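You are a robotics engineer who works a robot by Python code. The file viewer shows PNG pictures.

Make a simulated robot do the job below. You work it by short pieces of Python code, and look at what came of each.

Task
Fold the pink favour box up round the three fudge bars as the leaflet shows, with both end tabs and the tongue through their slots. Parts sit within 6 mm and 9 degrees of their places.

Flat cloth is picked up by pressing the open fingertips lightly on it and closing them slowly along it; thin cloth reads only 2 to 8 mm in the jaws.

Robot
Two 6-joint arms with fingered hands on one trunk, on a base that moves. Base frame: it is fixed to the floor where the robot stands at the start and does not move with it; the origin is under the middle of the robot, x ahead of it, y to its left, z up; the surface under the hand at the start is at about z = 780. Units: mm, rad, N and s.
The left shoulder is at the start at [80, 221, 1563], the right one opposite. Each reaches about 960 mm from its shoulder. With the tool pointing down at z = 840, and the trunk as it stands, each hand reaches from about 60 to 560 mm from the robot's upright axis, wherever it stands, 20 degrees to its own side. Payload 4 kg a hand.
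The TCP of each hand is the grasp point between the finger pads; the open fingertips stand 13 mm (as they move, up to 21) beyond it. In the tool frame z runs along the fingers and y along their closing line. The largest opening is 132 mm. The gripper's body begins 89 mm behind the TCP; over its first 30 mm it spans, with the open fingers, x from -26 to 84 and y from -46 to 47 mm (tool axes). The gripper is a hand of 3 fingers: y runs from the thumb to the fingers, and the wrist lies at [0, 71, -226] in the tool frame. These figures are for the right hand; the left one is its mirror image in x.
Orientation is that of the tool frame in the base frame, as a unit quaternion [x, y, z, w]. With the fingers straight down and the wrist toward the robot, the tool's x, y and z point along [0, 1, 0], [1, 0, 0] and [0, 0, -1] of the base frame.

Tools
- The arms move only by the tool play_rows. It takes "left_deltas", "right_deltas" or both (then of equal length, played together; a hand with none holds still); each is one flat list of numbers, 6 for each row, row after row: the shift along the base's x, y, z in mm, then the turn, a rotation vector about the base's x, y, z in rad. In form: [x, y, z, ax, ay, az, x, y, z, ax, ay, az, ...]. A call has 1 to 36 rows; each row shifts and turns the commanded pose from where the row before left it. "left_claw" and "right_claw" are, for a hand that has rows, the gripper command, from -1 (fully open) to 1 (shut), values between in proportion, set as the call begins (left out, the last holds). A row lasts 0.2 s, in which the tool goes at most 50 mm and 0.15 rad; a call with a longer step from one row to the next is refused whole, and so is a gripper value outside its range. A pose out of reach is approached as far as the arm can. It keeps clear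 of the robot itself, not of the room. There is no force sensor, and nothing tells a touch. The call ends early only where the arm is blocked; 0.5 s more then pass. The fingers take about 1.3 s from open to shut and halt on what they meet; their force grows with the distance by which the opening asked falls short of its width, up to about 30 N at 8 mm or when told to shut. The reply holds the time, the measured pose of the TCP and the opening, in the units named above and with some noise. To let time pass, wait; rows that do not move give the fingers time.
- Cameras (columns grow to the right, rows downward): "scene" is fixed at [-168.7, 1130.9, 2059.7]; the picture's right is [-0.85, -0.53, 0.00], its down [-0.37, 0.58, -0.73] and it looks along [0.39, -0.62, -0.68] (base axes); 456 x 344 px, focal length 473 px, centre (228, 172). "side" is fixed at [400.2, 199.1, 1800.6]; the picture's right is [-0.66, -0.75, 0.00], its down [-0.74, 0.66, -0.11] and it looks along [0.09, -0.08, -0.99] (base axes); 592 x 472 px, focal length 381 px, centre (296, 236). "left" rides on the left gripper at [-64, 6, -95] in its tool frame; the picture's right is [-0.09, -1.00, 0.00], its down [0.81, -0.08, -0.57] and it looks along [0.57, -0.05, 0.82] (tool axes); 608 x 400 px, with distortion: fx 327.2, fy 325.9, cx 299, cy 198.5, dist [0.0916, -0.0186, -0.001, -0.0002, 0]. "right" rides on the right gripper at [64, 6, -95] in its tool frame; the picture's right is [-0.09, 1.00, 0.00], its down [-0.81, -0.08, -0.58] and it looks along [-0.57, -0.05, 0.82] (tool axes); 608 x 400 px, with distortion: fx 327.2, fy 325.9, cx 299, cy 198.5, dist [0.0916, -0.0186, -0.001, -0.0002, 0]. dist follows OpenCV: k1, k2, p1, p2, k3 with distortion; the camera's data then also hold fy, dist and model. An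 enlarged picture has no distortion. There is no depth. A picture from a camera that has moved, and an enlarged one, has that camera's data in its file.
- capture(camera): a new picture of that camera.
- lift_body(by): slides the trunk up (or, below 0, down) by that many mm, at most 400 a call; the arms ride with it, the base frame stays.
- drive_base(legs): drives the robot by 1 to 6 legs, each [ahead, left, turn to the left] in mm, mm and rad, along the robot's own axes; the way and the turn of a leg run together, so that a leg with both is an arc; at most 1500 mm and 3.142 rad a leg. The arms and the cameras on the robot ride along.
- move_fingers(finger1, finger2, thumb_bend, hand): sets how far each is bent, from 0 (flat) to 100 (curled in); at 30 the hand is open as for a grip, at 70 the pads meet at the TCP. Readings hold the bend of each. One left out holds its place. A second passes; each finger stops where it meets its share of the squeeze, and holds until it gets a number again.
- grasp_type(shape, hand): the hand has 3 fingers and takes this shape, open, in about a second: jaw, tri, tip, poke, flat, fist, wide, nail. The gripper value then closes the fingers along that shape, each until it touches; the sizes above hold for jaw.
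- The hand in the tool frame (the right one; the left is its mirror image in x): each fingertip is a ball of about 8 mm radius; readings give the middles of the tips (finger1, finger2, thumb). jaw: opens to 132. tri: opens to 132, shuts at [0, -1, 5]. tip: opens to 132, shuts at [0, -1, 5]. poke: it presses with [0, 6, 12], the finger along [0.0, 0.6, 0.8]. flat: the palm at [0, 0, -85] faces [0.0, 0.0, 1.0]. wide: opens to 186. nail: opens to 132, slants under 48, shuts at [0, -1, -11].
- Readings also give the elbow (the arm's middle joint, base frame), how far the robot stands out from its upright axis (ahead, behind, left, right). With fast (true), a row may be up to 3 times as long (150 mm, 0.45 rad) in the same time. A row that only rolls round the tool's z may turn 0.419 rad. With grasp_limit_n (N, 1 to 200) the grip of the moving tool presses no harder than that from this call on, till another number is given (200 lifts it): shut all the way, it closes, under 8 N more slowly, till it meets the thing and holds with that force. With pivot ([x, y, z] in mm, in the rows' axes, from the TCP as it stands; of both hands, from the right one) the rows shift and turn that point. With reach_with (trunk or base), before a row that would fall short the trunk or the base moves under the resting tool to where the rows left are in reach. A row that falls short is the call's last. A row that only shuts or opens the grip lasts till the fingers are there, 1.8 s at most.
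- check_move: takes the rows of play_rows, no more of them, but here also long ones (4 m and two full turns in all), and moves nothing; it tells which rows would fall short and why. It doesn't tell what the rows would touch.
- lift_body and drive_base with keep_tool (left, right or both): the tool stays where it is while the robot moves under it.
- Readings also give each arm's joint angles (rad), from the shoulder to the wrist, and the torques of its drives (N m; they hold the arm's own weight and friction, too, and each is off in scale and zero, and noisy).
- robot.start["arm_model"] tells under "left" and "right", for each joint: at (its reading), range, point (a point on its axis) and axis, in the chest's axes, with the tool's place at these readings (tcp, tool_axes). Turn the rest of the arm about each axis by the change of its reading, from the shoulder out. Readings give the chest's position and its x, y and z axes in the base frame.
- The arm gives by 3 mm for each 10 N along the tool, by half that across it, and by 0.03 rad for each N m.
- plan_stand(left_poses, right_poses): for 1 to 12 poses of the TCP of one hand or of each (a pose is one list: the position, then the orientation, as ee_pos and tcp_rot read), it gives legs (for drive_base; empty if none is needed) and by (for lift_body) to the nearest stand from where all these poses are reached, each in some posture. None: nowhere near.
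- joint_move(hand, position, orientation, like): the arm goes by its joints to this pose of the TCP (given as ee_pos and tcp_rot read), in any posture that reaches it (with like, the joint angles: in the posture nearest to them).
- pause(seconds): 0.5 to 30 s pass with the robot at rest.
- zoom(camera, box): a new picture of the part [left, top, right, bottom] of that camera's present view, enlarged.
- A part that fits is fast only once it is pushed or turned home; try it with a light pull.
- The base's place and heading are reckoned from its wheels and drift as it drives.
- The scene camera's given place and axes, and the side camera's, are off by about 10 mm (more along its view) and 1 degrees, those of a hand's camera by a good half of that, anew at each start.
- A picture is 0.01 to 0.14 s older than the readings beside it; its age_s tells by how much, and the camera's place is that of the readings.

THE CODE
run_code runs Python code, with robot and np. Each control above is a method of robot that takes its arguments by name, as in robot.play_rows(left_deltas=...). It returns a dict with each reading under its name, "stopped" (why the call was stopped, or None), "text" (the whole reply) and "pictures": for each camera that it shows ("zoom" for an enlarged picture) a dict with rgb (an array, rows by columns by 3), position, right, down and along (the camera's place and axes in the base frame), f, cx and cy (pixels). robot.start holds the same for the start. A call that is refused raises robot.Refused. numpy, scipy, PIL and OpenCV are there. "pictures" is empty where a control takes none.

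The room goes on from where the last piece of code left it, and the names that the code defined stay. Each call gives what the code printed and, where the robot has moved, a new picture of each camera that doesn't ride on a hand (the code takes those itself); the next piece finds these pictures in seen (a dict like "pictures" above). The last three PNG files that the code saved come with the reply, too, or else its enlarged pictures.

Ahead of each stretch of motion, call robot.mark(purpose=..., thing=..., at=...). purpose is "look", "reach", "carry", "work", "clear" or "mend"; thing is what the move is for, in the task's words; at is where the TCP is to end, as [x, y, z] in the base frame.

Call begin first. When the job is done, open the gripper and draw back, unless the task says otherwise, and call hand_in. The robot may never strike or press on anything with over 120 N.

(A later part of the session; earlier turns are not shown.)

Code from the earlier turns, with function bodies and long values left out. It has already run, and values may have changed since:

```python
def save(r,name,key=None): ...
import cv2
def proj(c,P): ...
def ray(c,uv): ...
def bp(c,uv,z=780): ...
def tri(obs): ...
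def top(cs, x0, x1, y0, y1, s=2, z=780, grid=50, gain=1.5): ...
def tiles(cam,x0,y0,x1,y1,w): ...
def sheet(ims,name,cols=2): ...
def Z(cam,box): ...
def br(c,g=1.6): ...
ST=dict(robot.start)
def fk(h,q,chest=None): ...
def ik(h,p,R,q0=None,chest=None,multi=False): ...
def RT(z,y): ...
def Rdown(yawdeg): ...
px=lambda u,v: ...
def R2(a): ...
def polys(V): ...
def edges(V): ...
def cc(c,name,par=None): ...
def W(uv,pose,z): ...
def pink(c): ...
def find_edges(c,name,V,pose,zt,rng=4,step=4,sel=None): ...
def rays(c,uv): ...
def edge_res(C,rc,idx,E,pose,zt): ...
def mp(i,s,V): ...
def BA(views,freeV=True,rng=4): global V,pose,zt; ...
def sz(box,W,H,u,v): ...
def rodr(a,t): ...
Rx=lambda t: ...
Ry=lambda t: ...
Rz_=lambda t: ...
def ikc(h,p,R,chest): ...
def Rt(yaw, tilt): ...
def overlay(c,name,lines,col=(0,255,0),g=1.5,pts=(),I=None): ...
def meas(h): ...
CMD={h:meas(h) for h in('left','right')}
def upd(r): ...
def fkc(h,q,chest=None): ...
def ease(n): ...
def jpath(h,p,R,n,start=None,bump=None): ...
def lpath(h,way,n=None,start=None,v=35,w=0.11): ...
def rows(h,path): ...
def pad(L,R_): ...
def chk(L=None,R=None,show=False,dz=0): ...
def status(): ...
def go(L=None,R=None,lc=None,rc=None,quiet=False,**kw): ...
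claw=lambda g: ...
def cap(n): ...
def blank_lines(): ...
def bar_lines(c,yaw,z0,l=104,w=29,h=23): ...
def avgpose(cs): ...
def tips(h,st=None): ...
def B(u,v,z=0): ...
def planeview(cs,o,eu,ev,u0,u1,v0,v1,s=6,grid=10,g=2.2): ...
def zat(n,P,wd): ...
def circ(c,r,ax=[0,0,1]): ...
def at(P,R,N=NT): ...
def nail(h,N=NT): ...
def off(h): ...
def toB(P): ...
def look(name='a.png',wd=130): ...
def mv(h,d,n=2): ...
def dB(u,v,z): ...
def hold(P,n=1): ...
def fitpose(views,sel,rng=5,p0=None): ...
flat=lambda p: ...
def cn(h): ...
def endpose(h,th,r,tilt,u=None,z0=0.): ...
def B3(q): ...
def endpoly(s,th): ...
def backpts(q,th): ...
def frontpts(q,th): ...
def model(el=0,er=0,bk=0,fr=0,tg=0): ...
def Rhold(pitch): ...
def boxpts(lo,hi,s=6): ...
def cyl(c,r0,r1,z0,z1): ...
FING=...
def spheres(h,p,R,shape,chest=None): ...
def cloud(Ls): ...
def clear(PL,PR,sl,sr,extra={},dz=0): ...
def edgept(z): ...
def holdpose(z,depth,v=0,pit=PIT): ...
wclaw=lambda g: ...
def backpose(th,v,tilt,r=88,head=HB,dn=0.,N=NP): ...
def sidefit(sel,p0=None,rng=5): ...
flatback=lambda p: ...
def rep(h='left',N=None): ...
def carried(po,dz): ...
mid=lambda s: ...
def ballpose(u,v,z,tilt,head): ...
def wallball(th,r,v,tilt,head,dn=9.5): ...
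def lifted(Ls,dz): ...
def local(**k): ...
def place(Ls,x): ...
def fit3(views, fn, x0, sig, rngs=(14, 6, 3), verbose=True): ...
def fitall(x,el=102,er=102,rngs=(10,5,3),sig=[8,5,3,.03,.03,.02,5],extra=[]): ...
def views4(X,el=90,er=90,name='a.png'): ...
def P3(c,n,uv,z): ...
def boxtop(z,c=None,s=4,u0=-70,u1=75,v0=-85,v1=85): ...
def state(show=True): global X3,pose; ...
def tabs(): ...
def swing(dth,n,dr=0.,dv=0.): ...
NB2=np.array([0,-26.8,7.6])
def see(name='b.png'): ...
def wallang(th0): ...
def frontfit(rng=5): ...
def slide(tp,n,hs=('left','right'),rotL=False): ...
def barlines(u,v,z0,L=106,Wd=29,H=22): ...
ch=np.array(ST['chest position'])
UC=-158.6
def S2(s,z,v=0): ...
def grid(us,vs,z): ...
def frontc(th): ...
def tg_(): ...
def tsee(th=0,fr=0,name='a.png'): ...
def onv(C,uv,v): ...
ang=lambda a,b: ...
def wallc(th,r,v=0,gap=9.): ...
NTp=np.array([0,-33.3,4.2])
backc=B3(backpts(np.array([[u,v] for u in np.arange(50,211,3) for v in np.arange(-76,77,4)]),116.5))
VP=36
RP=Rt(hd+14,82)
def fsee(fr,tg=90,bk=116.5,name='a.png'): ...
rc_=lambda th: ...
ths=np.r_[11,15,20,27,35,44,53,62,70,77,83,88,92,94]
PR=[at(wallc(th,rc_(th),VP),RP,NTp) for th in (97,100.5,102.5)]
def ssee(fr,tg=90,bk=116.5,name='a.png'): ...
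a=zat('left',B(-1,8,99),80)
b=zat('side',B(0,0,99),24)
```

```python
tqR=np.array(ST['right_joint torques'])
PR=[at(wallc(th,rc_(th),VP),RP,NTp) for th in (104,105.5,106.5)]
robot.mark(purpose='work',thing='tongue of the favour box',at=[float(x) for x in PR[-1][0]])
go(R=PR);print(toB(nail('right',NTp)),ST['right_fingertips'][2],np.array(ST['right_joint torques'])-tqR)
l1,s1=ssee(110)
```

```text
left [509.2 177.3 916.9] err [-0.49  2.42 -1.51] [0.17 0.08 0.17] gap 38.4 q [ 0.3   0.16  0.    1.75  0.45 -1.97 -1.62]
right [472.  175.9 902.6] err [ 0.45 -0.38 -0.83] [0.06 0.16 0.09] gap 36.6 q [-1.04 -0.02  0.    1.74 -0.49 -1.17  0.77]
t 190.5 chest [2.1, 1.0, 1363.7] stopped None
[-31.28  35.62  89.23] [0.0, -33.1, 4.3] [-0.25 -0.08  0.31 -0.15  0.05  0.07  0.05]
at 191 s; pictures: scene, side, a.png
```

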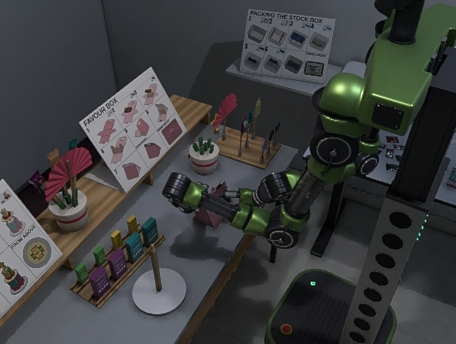

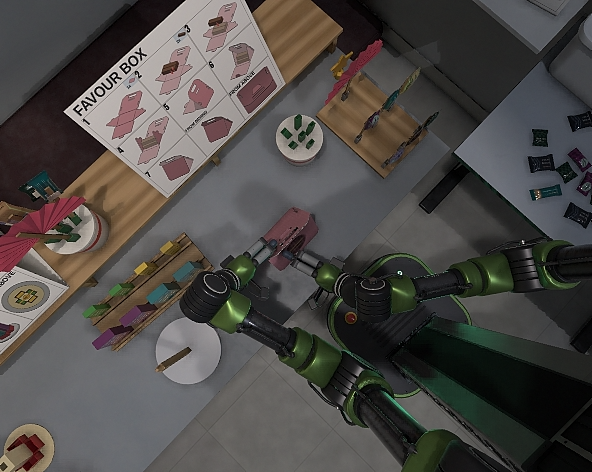

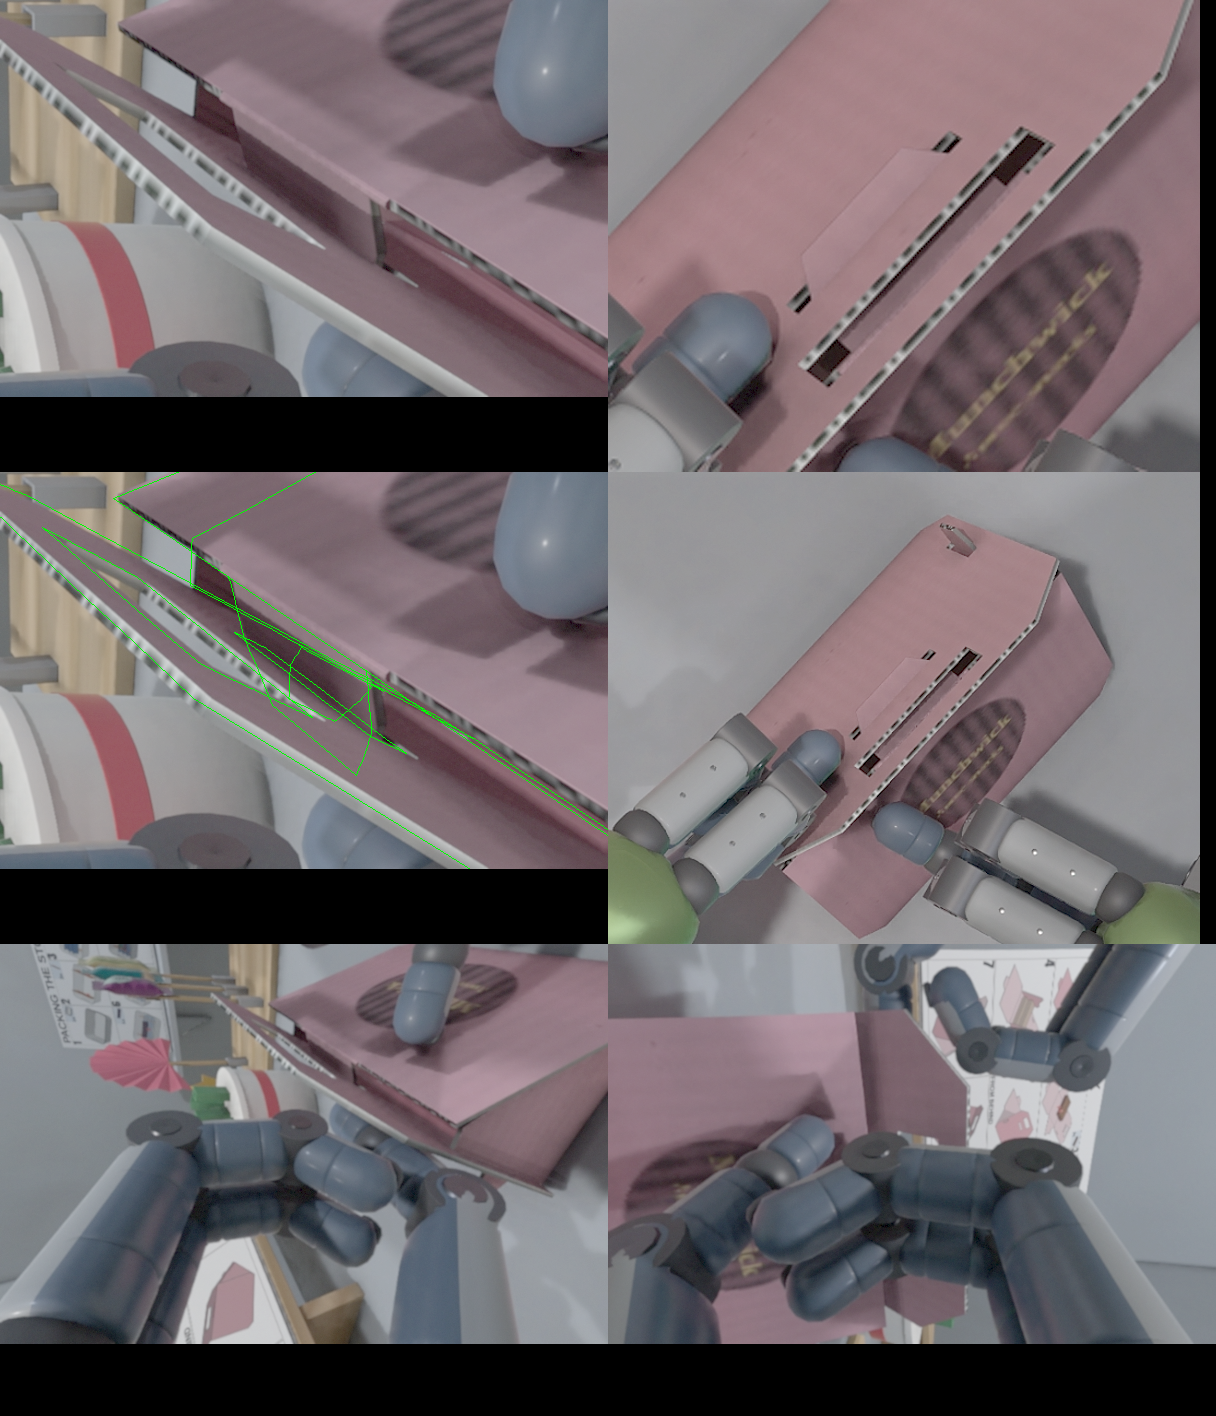

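```python
PR=[at(wallc(th,rc_(th),VP),RP,NTp) for th in (108.5,110.5,112,112.8)]
robot.mark(purpose='work',thing='tongue of the favour box',at=[float(x) for x in PR[-1][0]])
go(R=PR);print(toB(nail('right',NTp)),ST['right_fingertips'][2],np.array(ST['right_joint torques'])-tqR)
X=wallang(116.5)
l1,s1=ssee(116)
```

```text
left [509.7 176.6 916.1] err [ 0.01  1.72 -2.31] [ 0.18 -0.05 -0.03] gap 38.4 q [ 0.3   0.16  0.    1.75  0.45 -1.97 -1.62]
right [479.1 176.3 898.2] err [-1.74 -0.85 -2.02] [ 0.08  0.33 -0.1 ] gap 36.3 q [-1.03 -0.    0.    1.72 -0.48 -1.16  0.76]
t 191.7 chest [1.9, 0.9, 1363.7] stopped None
[-24.28  35.38  84.83] [-0.2, -33.5, 4.2] [ 0.88  1.03  0.37 -0.1  -0.14  0.16  0.02]
n 200 med 0.58
[506.91 143.39] 5.6 115.95
at 192 s; pictures: scene, side, a.png
```

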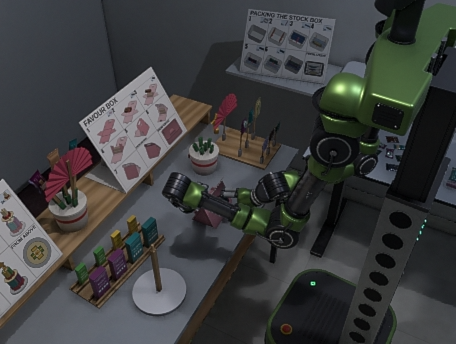

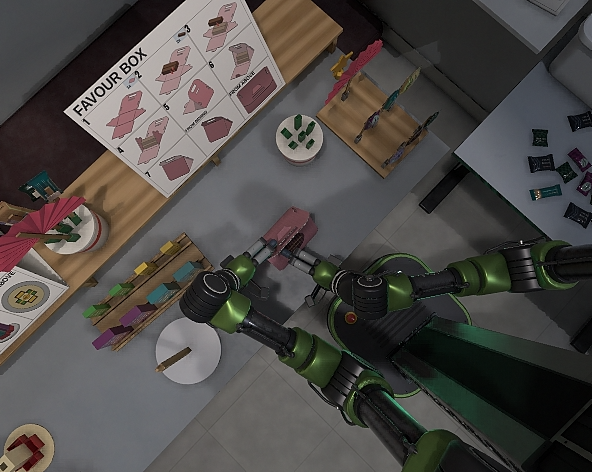

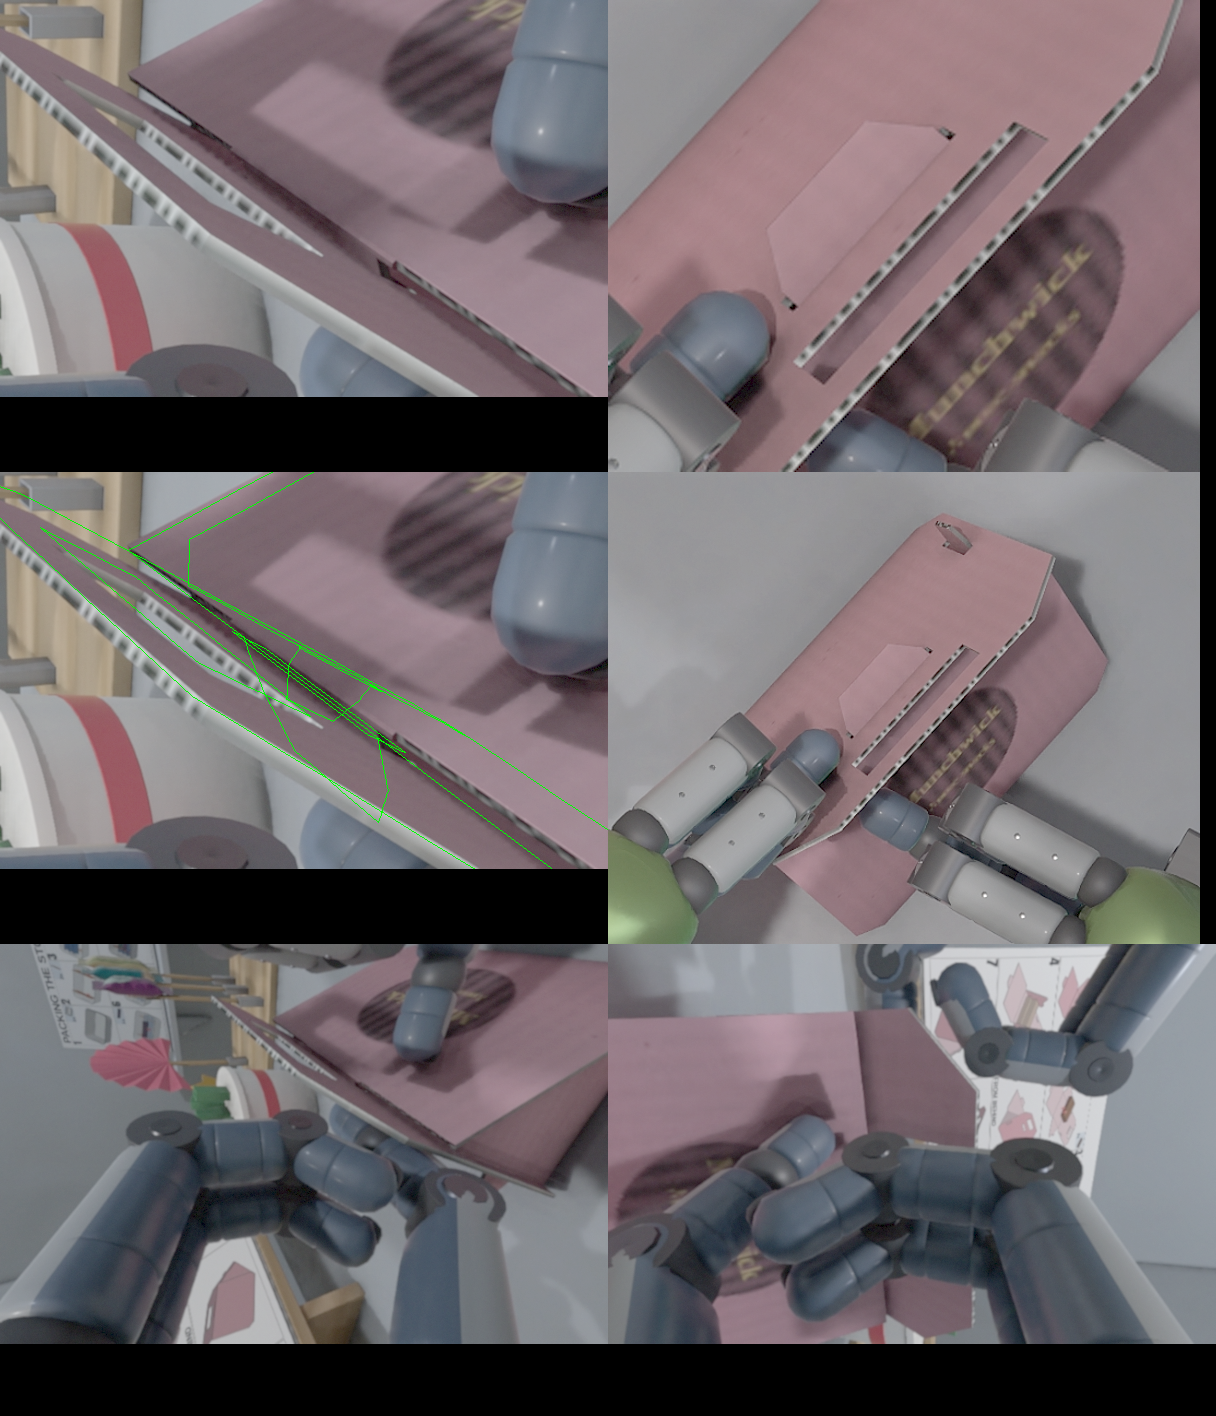

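```python
PR=hold([at(wallc(th,rc_(th),VP),RP,NTp) for th in (113.6,114.2)],1);PL=hold(swing(0.8,2),1)
robot.mark(purpose='work',thing='tongue of the favour box',at=[float(x) for x in PR[-1][0]])
go(PL,PR);print(toB(nail('right',NTp)),toB(nail('left',NB2)),ST['right_fingertips'][2],np.array(ST['right_joint torques'])-tqR)
H1=[zat('left',B(-3,20,100),150),zat('side',B(5,0,99),30)]
PR=[at(wallc(th,rc_(113),VP),RP,NTp) for th in (112,109.5,108)]
go(R=hold(PR,1));print(toB(nail('right',NTp)),toB(nail('left',NB2)))
H2=[zat('left',B(-3,20,100),150),zat('side',B(5,0,99),30)]
sheet([br(H1[0],2.3),br(H1[1],2),br(H2[0],2.3),br(H2[1],2),br(cap('left'),2),br(zat('side',B(0,0,60),90),2)],'a.png')
```

```text
left [509.4 176.5 915.9] err [ 1.24  1.77 -1.91] [ 0.34 -0.1  -0.12] gap 38.4 q [ 0.3   0.16  0.    1.76  0.45 -1.97 -1.62]
right [482.  177.6 897.4] err [-0.85  0.27 -1.97] [0.06 0.16 0.09] gap 36.1 q [-1.02  0.    0.    1.71 -0.48 -1.16  0.76]
t 192.5 chest [2.1, 1.0, 1363.7] stopped None
[-21.17  36.39  84.03] [  6.69  37.67 108.66] [-0.2, -33.9, 4.0] [ 0.31  0.14  0.18  0.12 -0.11  0.41 -0.02]
left [508.7 176.5 917.2] err [ 0.54  1.77 -0.61] [0.17 0.11 0.01] gap 38.4 q [ 0.3   0.16  0.    1.76  0.45 -1.97 -1.62]
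right [474.4 177.4 899.3] err [ 0.81  0.93 -2.8 ] [ 0.04 -0.03  0.14] gap 36.3 q [-1.04 -0.01  0.    1.73 -0.49 -1.16  0.77]
t 193.6 chest [2.2, 1.0, 1363.7] stopped None
[-28.65  36.87  85.93] [  5.87  37.66 109.94]
at 194 s; pictures: scene, side, a.png
```

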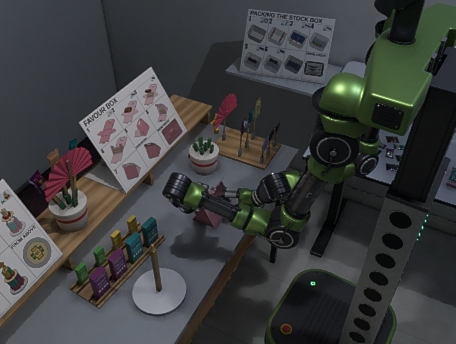

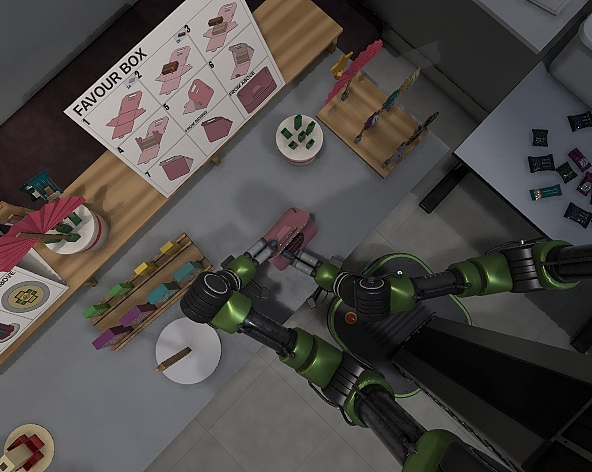

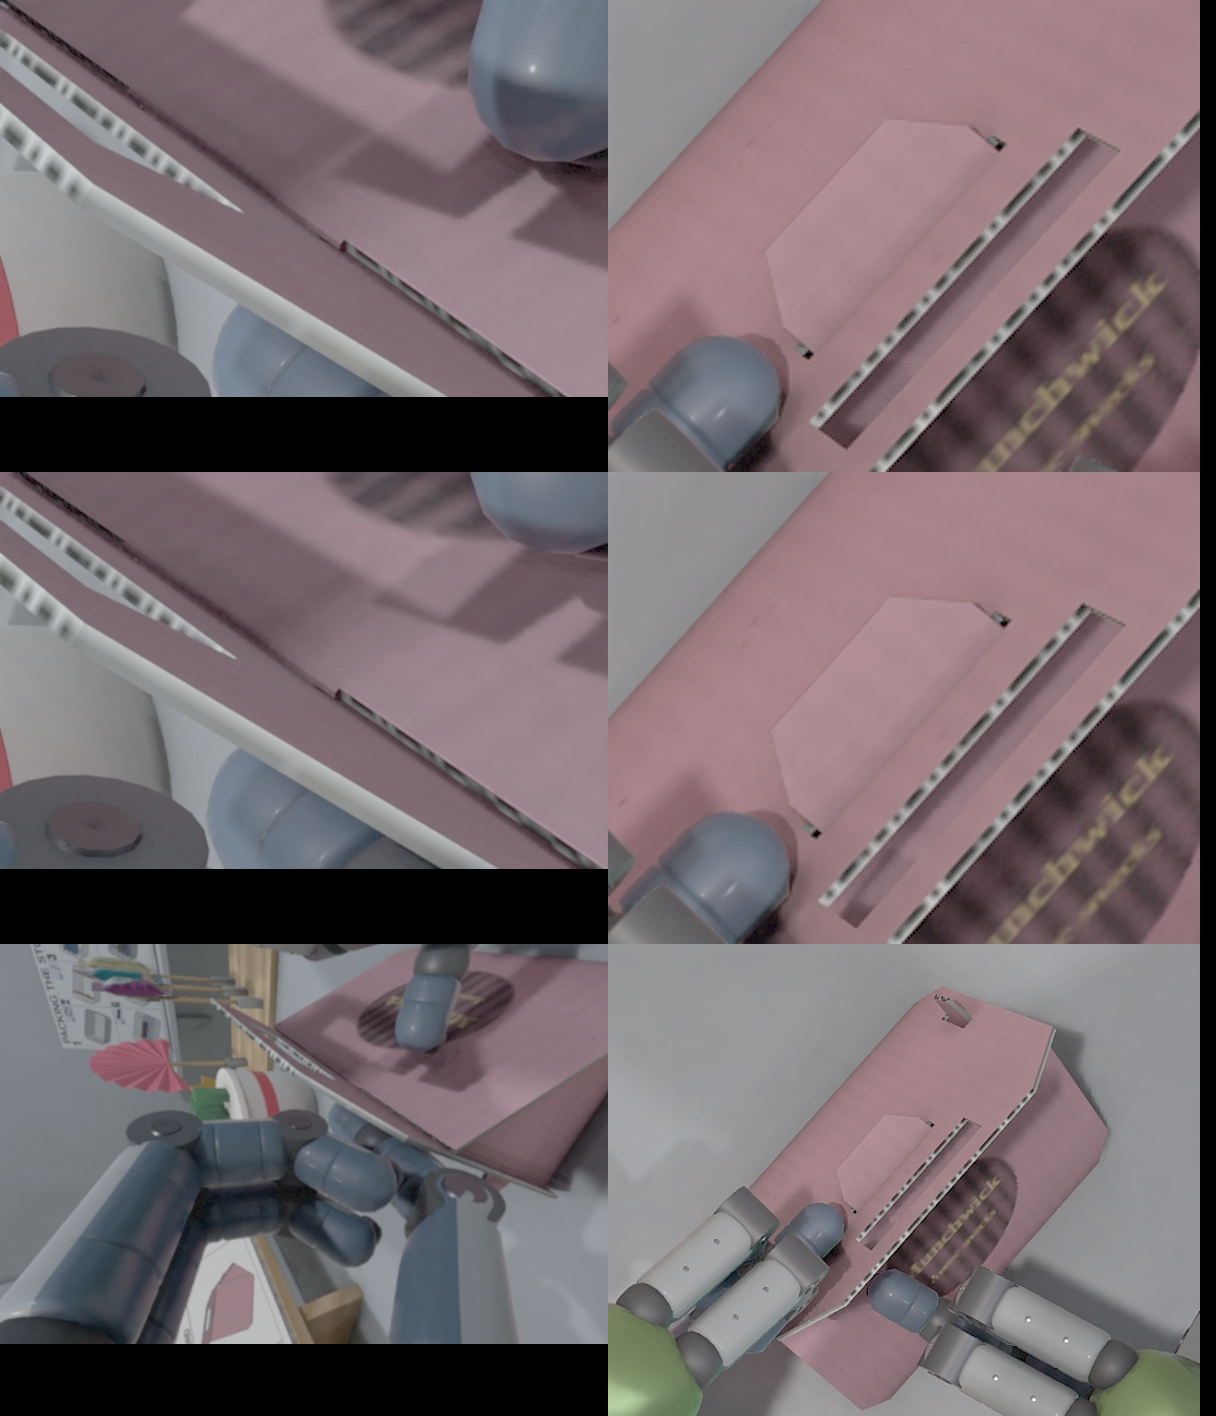

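```python
PL=hold(swing(-4,3),3)
robot.mark(purpose='clear',thing='handle wall of the favour box',at=[float(x) for x in PL[-1][0]])
go(PL);print(toB(nail('right',NTp)),toB(nail('left',NB2)))
H3=[zat('left',B(-3,20,100),150),zat('side',B(5,0,99),30)]
X=wallang(116.5)
sheet([br(H2[0],2.3),br(H2[1],2),br(H3[0],2.3),br(H3[1],2),br(cap('left'),2),br(zat('side',B(0,0,60),90),2)],'a.png')
```

```text
left [515.5 178.2 919.2] err [-0.38  2.75 -1.4 ] [0.17 0.17 0.11] gap 37.8 q [ 0.3   0.18  0.    1.74  0.45 -1.97 -1.62]
right [474.4 177.5 899.5] err [ 0.81  1.03 -2.6 ] [ 0.02 -0.03 -0.08] gap 36.3 q [-1.04 -0.01  0.    1.73 -0.49 -1.16  0.77]
t 194.8 chest [2.1, 1.0, 1363.7] stopped None
[-28.64  36.96  86.13] [ 12.76  38.73 111.94]
n 173 med 0.45
[507.24 143.51] 5.65 115.98
at 195 s; pictures: scene, side, a.png
```

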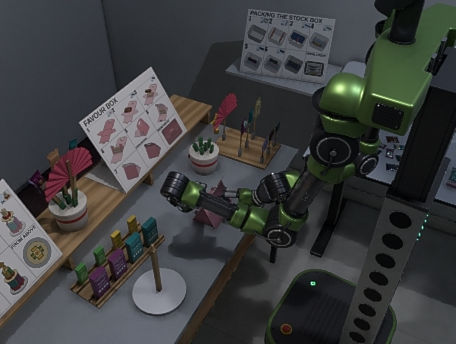

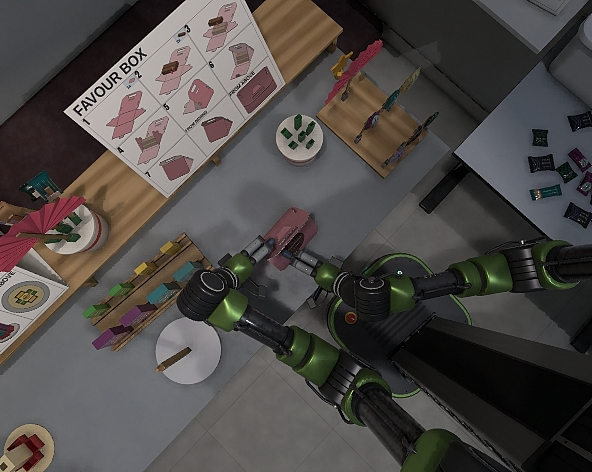

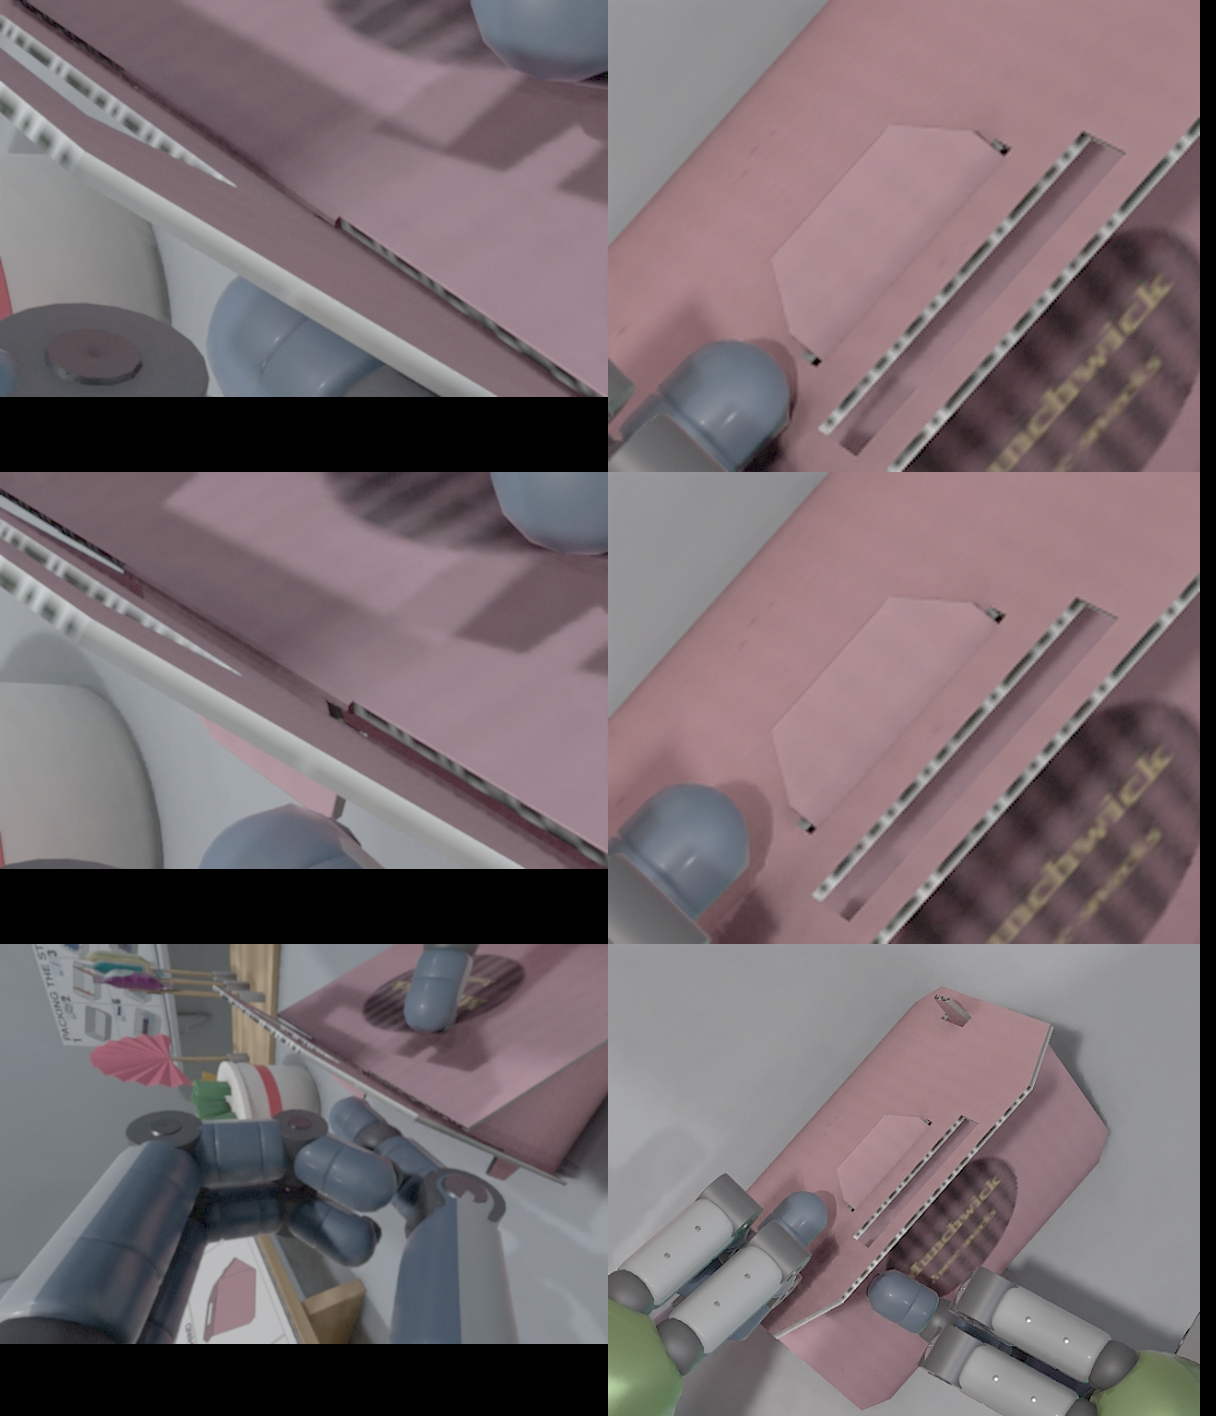

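```python
upd(robot.pause(seconds=5))
H4=[zat('left',B(-3,20,100),150),zat('side',B(5,0,99),30)]
X=wallang(116.5)
g=lambda c:cv2.GaussianBlur(c['rgb'].astype(np.float32).mean(2),(0,0),1.2)
for box in ((150,110,330,290),(330,250,560,440)):
    a,b=[g(h[1])[box[1]:box[3],box[0]:box[2]] for h in (H3,H4)]
    print(cv2.phaseCorrelate(a,b,cv2.createHanningWindow(a.shape[::-1],cv2.CV_32F)))
sheet([br(H3[0],2.3),br(H3[1],2),br(H4[0],2.3),br(H4[1],2)],'a.png')
```

```text
n 162 med 0.36
[507.2  143.48] 5.61 115.97
((0.03700987319705007, 0.019588901714129747), 0.9285017312603232)
((-0.015026864300281773, -0.017659987548242384), 1.2066821462578243)
at 200 s; pictures: scene, side, a.png
```

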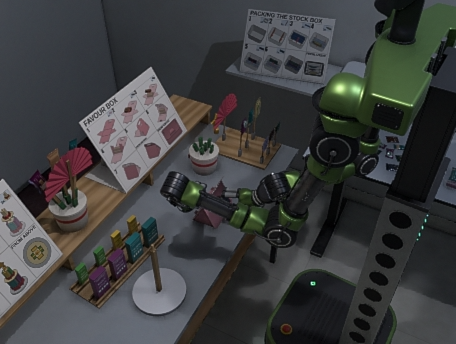

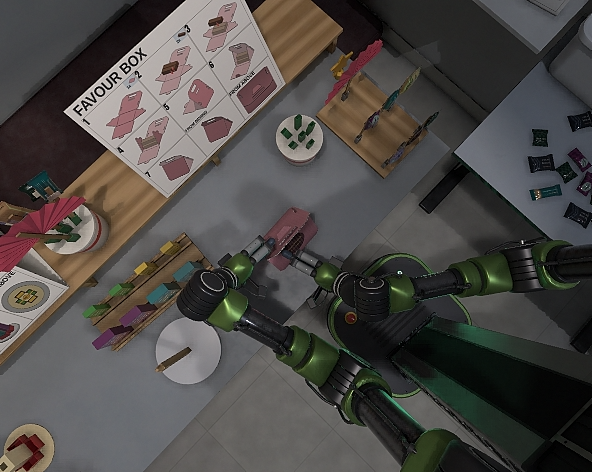

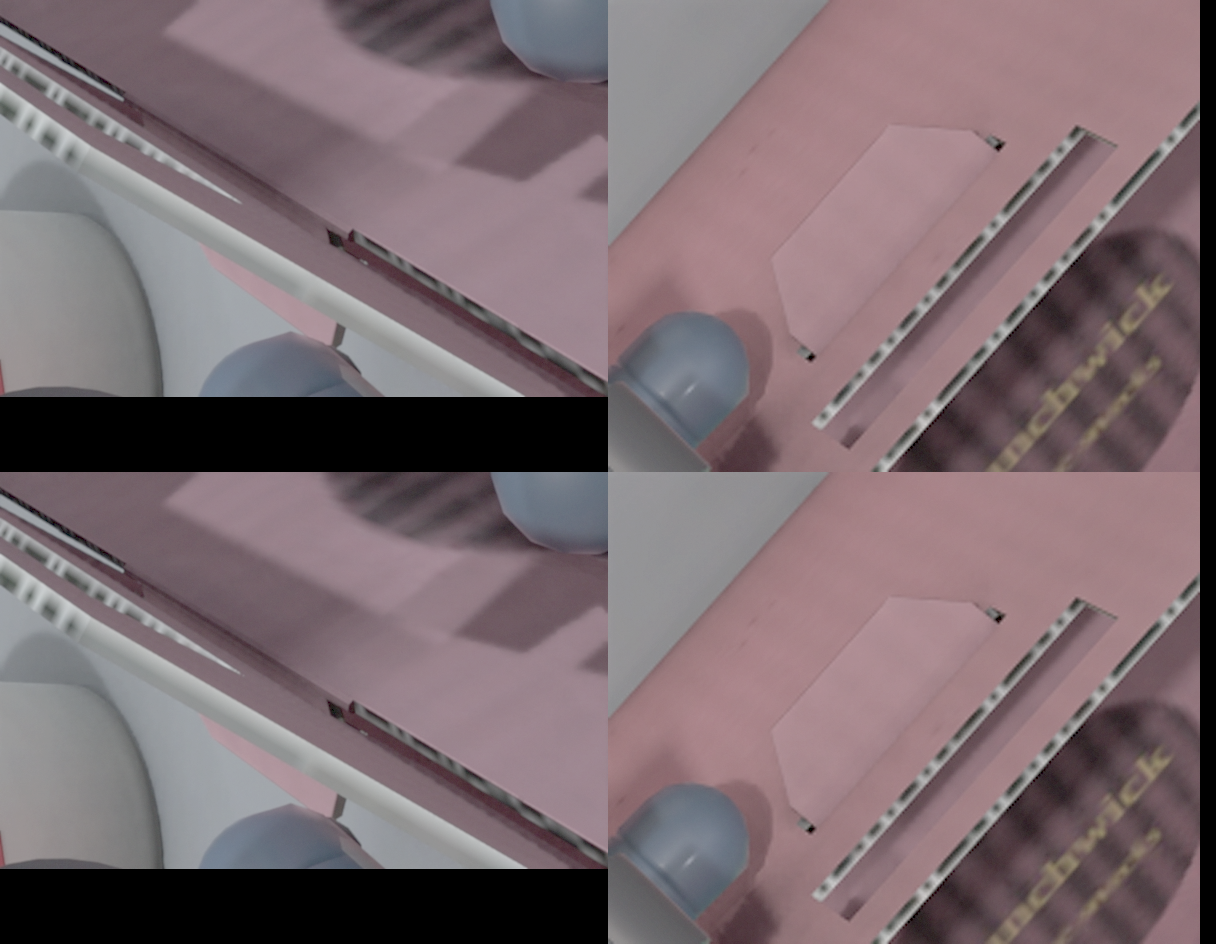

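```python
pose=np.array([506.6,143.4,np.radians(5.55)]);hd=5.55
boxc=np.vstack([frontc(116.3),B3(backpts(np.array([[u,v] for u in np.arange(50,211,3) for v in np.arange(-76,77,4)]),116)),np.array([B(u,v,99-u*0.5) for u in range(0,22,3) for v in range(-21,22,4)])])
pL,RL=CMD['left']
RL1=Rt(-100,58);RL2=Rt(-115,50)
PL1=lpath('left',[at(B(24,62,128),Rt(-90,62),NB2),at(B(20,112,172),RL1,NB2)],n=7)
PL2=lpath('left',[at(B(-15,160,215),RL2,NB2)],n=8,start=PL1[-1])
RQ=Rt(hd+6,72)
PR1=lpath('right',[at(wallc(116.3,62,14,gap=21),Rt(hd+10,77),NTp),at(wallc(116.3,33,0,gap=16),RQ,NTp)],n=7)
PR2=lpath('right',[(PR1[-1][0]+dB(50,0,0),RQ)],n=10,start=PR1[-1])
clear(PL1,PR1,'ptr','rp',dict(box=boxc));chk(PL1,PR1)
clear(PL2,PR2,'open','rp',dict(box=boxc+dB(45,0,0)))
clear(PL2[:1],PR2[:1],'open','rp',dict(box=boxc))
```

```text
{'l-box': (11, 0, 'thumb'), 'r-box': (8, 6, 'thumb'), 'r-table': (21, 6, 'thumb')}
  left min [  0.3    0.22   0.     1.65   0.33  -2.2   -1.94 530.32] max [  0.37   0.39   0.     1.7    0.44  -1.98  -1.64 542.47]
  right min [ -1.03  -0.02   0.     1.69  -0.48  -1.3    0.77 522.67] max [ -1.02  -0.01   0.     1.73  -0.41  -1.18   0.85 534.08]
left 7 max step 17.6 0.052 D 542
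  qmin [ 0.3   0.22  0.    1.65  0.33 -2.2  -1.94] qmax [ 0.37  0.39  0.    1.7   0.44 -1.98 -1.64]
right 7 max step 11.8 0.042 D 534
  qmin [-1.03 -0.02  0.    1.69 -0.48 -1.3   0.77] qmax [-1.02 -0.01  0.    1.73 -0.41 -1.18  0.85]
left hand would fall short: row 3, 4, 5, 6, 7 (row 3: joint 5 at its end (1 is at the shoulder); short by 17.0 mm and 0.052 rad; the last pose is in reach with the trunk moved by 100.0 mm; with reach_with the robot looks for a place from which the rows are in reach)
left fingertips at the last pose, as now bent (base frame): [[510.0, 300.0, 983.0], [534.0, 297.0, 982.0], [515.0, 258.0, 950.0]]
right fingertips at the last pose, as now bent (base frame): [[414.0, 142.0, 842.0], [419.0, 118.0, 842.0], [457.0, 138.0, 815.0]]
{'r-box': (4, 9, 'thumb'), 'r-table': (21, 9, 'thumb')}
  left min [  0.37   0.39   0.     1.68   0.17  -2.35  -2.29 506.46] max [  0.39   0.43   0.     1.8    0.32  -2.21  -1.96 536.73]
  right min [ -1.01  -0.     0.     1.59  -0.41  -1.29   0.76 535.23] max [ -0.92   0.08   0.     1.68  -0.38  -1.25   0.85 557.39]
{'r-box': (6, 0, 'thumb'), 'r-table': (21, 0, 'thumb')}
  left min [  0.37   0.39   0.     1.68   0.32  -2.21  -1.96 536.73] max [  0.37   0.39   0.     1.68   0.32  -2.21  -1.96 536.73]
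  right min [ -1.01  -0.     0.     1.68  -0.41  -1.29   0.85 535.23] max [ -1.01  -0.     0.     1.68  -0.41  -1.29   0.85 535.23]
at 200 s; pictures: scene, side
```

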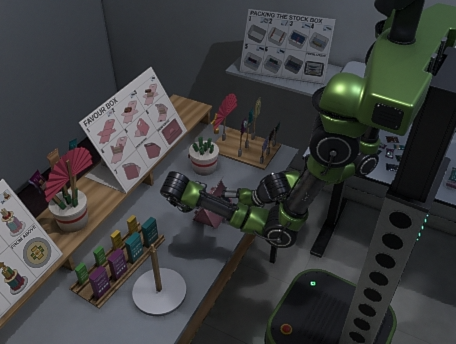

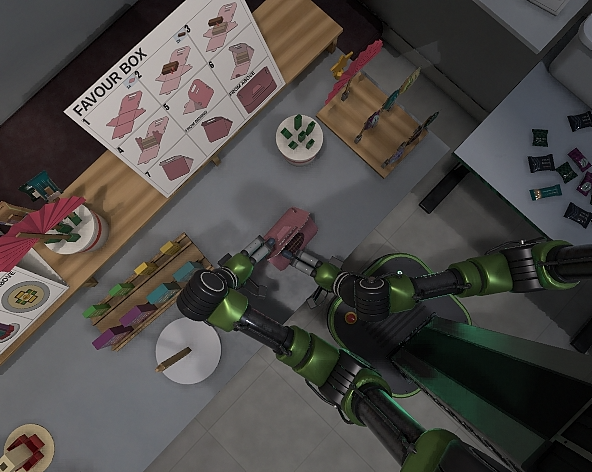

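```python
for P in ((24,70,115),(22,112,122),(-10,150,150),(-60,170,180)):
    print(P)
    for h_ in (-95,-85,-75,-60,-45):
        print('  ',h_,[float(ikc('left',*at(B(*P),Rt(h_,t),NB2),ch)[0][5].round(2)) for t in (50,64,72,80,88)])
```

```text
(24, 70, 115)
   -95 [-2.04, -2.02, -2.0, -1.99, -1.98]
   -85 [-2.03, -1.98, -1.96, -1.93, -1.91]
   -75 [-2.02, -1.94, -1.9, -1.86, -1.83]
   -60 [-1.99, -1.86, -1.79, -1.72, -1.67]
   -45 [-1.96, -1.76, -1.65, -1.55, -1.47]
(22, 112, 122)
   -95 [-2.06, -2.06, -2.05, -2.04, -2.03]
   -85 [-2.06, -2.03, -2.01, -1.99, -1.97]
   -75 [-2.05, -1.99, -1.95, -1.92, -1.89]
   -60 [-2.03, -1.91, -1.85, -1.8, -1.75]
   -45 [-2.0, -1.82, -1.72, -1.64, -1.56]
(-10, 150, 150)
   -95 [-2.18, -2.18, -2.18, -2.17, -2.16]
   -85 [-2.17, -2.15, -2.13, -2.12, -2.1]
   -75 [-2.16, -2.11, -2.08, -2.06, -2.03]
   -60 [-2.14, -2.04, -1.99, -1.94, -1.9]
   -45 [-2.11, -1.95, -1.86, -1.79, -1.72]
(-60, 170, 180)
   -95 [-2.31, -2.32, -2.32, -2.32, -2.31]
   -85 [-2.3, -2.29, -2.28, -2.26, -2.25]
   -75 [-2.29, -2.25, -2.22, -2.2, -2.18]
   -60 [-2.27, -2.18, -2.13, -2.09, -2.05]
   -45 [-2.23, -2.09, -2.01, -1.94, -1.89]
at 200 s; pictures: none, as the robot has not moved
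```

```python
PL1=lpath('left',[at(B(24,66,114),Rt(-81,68),NB2),at(B(22,118,122),Rt(-64,72),NB2)],n=7)
PL2=lpath('left',[at(B(0,160,142),Rt(-52,74),NB2)],n=8,start=PL1[-1])
clear(PL1,PR1,'ptr','rp',dict(box=boxc));chk(PL1,PR1)
clear(PL2,PR2[:8],'open','rp',dict(box=np.vstack([boxc+dB(20,0,0),boxc+dB(45,0,0)])))
```

```text
{'l-peg': (23, 5, 'arm'), 'l-box': (9, 0, 'thumb'), 'r-box': (8, 6, 'thumb'), 'r-table': (21, 6, 'thumb')}
  left min [  0.32   0.11   0.     1.67   0.47  -1.96  -1.62 511.29] max [  0.54   0.21   0.     1.78   0.59  -1.89  -1.47 537.45]
  right min [ -1.03  -0.02   0.     1.69  -0.48  -1.3    0.77 522.67] max [ -1.02  -0.01   0.     1.73  -0.41  -1.18   0.85 534.08]
left 7 max step 18.4 0.078 D 537
  qmin [ 0.32  0.11  0.    1.67  0.47 -1.96 -1.62] qmax [ 0.54  0.21  0.    1.78  0.59 -1.89 -1.47]
right 7 max step 11.8 0.042 D 534
  qmin [-1.03 -0.02  0.    1.69 -0.48 -1.3   0.77] qmax [-1.02 -0.01  0.    1.73 -0.41 -1.18  0.85]
every row is in reach
left fingertips at the last pose, as now bent (base frame): [[485.0, 302.0, 922.0], [506.0, 312.0, 921.0], [516.0, 264.0, 900.0]]
right fingertips at the last pose, as now bent (base frame): [[414.0, 142.0, 842.0], [419.0, 118.0, 842.0], [457.0, 138.0, 815.0]]
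{'l-peg': (23, 0, 'arm'), 'r-box': (-7, 7, 'thumb'), 'r-table': (21, 7, 'thumb')}
  left min [  0.55   0.02   0.     1.79   0.59  -1.89  -1.46 472.12] max [  0.68   0.1    0.     1.93   0.63  -1.89  -1.37 508.3 ]
  right min [ -1.01  -0.     0.     1.6   -0.41  -1.29   0.77 535.23] max [ -0.93   0.07   0.     1.68  -0.38  -1.25   0.85 553.97]
at 200 s; pictures: scene, side
```

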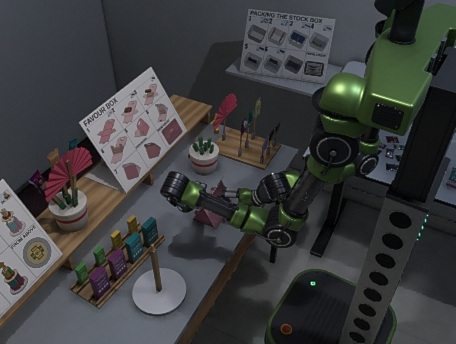

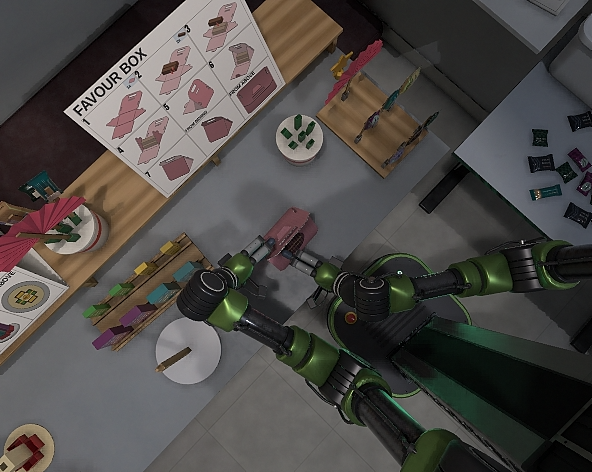

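```python
PL1=lpath('left',[at(B(25,64,115),Rt(-80,68),NB2),at(B(22,110,126),Rt(-60,72),NB2)],n=7)
PL2=lpath('left',[at(B(-8,150,150),Rt(-46,74),NB2)],n=8,start=PL1[-1])
clear(PL1,PR1,'ptr','rp',dict(box=boxc));clear(PL2,PR2[:8],'open','rp',dict(box=boxc+dB(45,0,0)))
robot.mark(purpose='reach',thing='pink favour box',at=[float(x) for x in PR1[-1][0]])
go(PL1,PR1);print(toB(nail('right',NTp)),toB(nail('left',NB2)))
sheet([br(zat('side',B(0,0,60),100),2),br(zat('scene',B(0,30,50),80),2),br(cap('left'),2),br(cap('right'),2)],'a.png')
```

```text
{'l-peg': (35, 4, 'arm'), 'l-box': (10, 0, 'thumb'), 'r-box': (8, 6, 'thumb'), 'r-table': (21, 6, 'thumb')}
  left min [  0.33   0.07   0.     1.68   0.48  -1.96  -1.61 495.38] max [  0.53   0.2    0.     1.84   0.59  -1.86  -1.39 535.34]
  right min [ -1.03  -0.02   0.     1.69  -0.48  -1.3    0.77 522.67] max [ -1.02  -0.01   0.     1.73  -0.41  -1.18   0.85 534.08]
{'r-box': (10, 7, 'thumb'), 'r-table': (21, 7, 'thumb')}
  left min [  0.54  -0.06   0.     1.86   0.59  -1.86  -1.38 441.32] max [  0.67   0.06   0.     2.04   0.62  -1.85  -1.26 491.3 ]
  right min [ -1.01  -0.     0.     1.6   -0.41  -1.29   0.77 535.23] max [ -0.93   0.07   0.     1.68  -0.38  -1.25   0.85 553.97]
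left [518.  255.4 931.3] err [-0.39  1.3  -2.35] [ 0.08  0.1  -0.11] gap 37.8 q [ 0.53  0.06  0.    1.85  0.58 -1.86 -1.4 ]
right [464.3 138.8 847.3] err [-0.37 -1.19 -3.15] [-0.04  0.03 -0.04] gap 36.3 q [-1.03 -0.02  0.    1.7  -0.42 -1.3   0.86]
t 201.8 chest [1.9, 1.1, 1363.7] stopped None
[-48.83  -1.16  34.53] [ 21.7  111.38 123.66]
at 202 s; pictures: scene, side, a.png
```

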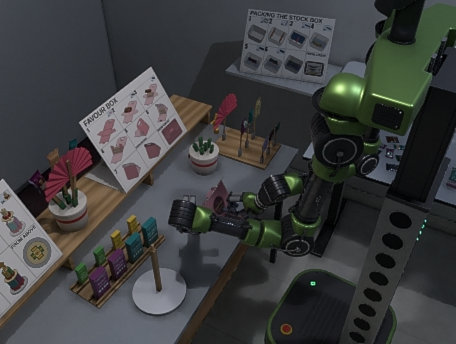

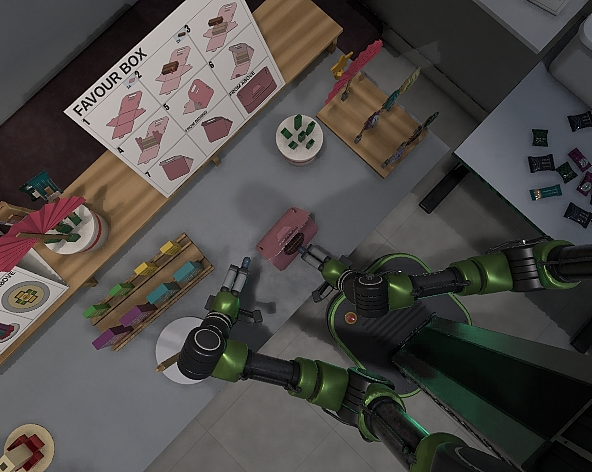

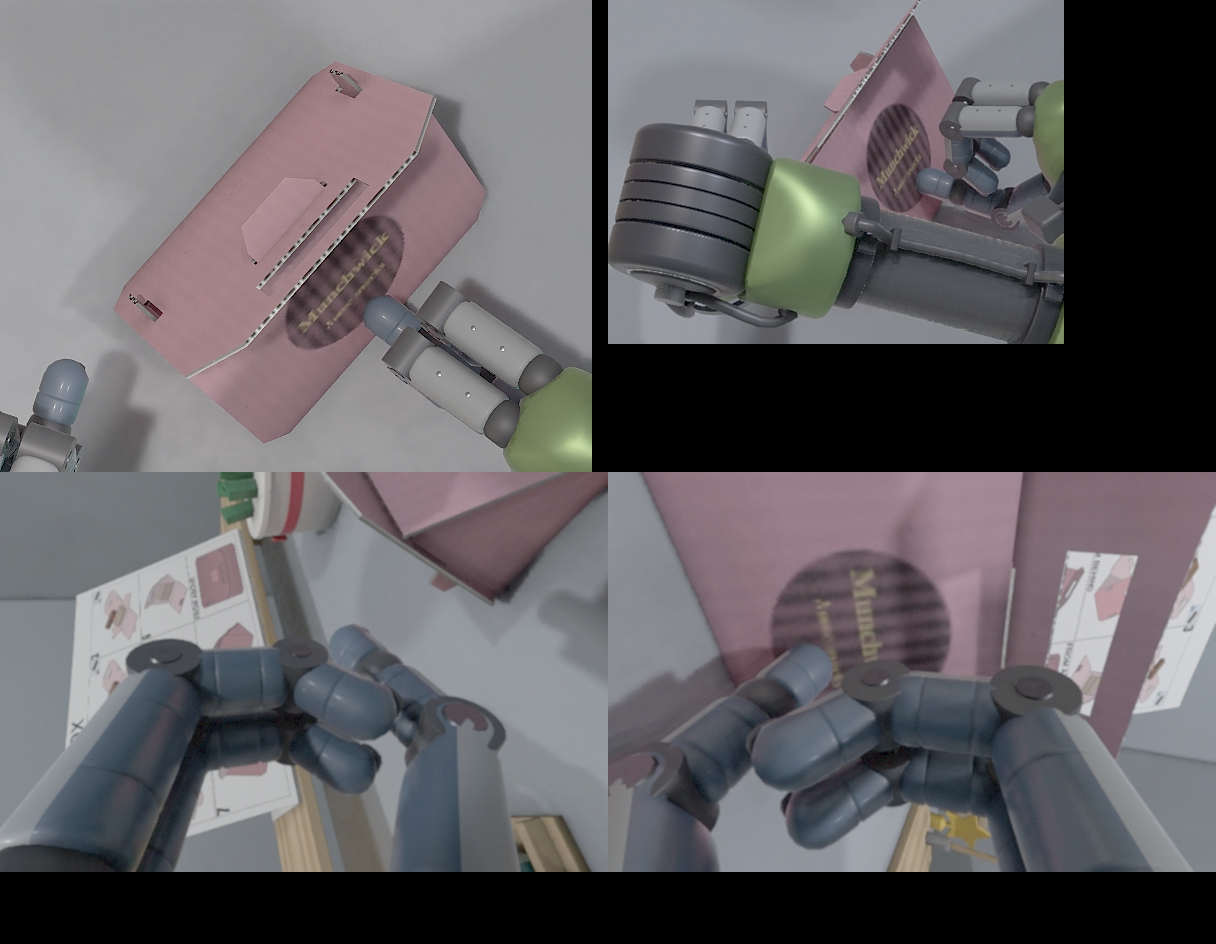

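```python
PR2=lpath('right',[(CMD['right'][0]+dB(50,1,0),RQ)],n=11)
PL2=lpath('left',[at(B(-8,150,150),Rt(-46,74),NB2)],n=11)
robot.mark(purpose='carry',thing='pink favour box',at=[float(x) for x in PR2[-1][0]])
go(PL2,PR2,lc=-1);print(toB(nail('right',NTp)),ST['left_bend'])
pose=np.array([*B(45,0)[:2],pose[2]])
sheet([br(zat('side',B(0,0,60),100),2),br(zat('scene',B(0,30,50),80),2),br(cap('left'),2),br(cap('right'),2)],'a.png')
```

```text
left [484.3 293.6 956.5] err [ 0.11  1.74 -1.17] [ 0.05  0.22 -0.01] gap 131.3 q [ 0.68 -0.07  0.    2.05  0.62 -1.86 -1.26]
right [513.7 146.3 847.7] err [-0.64  0.48 -2.75] [-0.04  0.03 -0.04] gap 36.4 q [-0.93  0.07  0.    1.59 -0.38 -1.25  0.78]
t 204.6 chest [1.5, 1.1, 1363.7] stopped None
[ 1.07  1.53 34.93] [30.0, 30.0, 29.0]
at 205 s; pictures: scene, side, a.png
```

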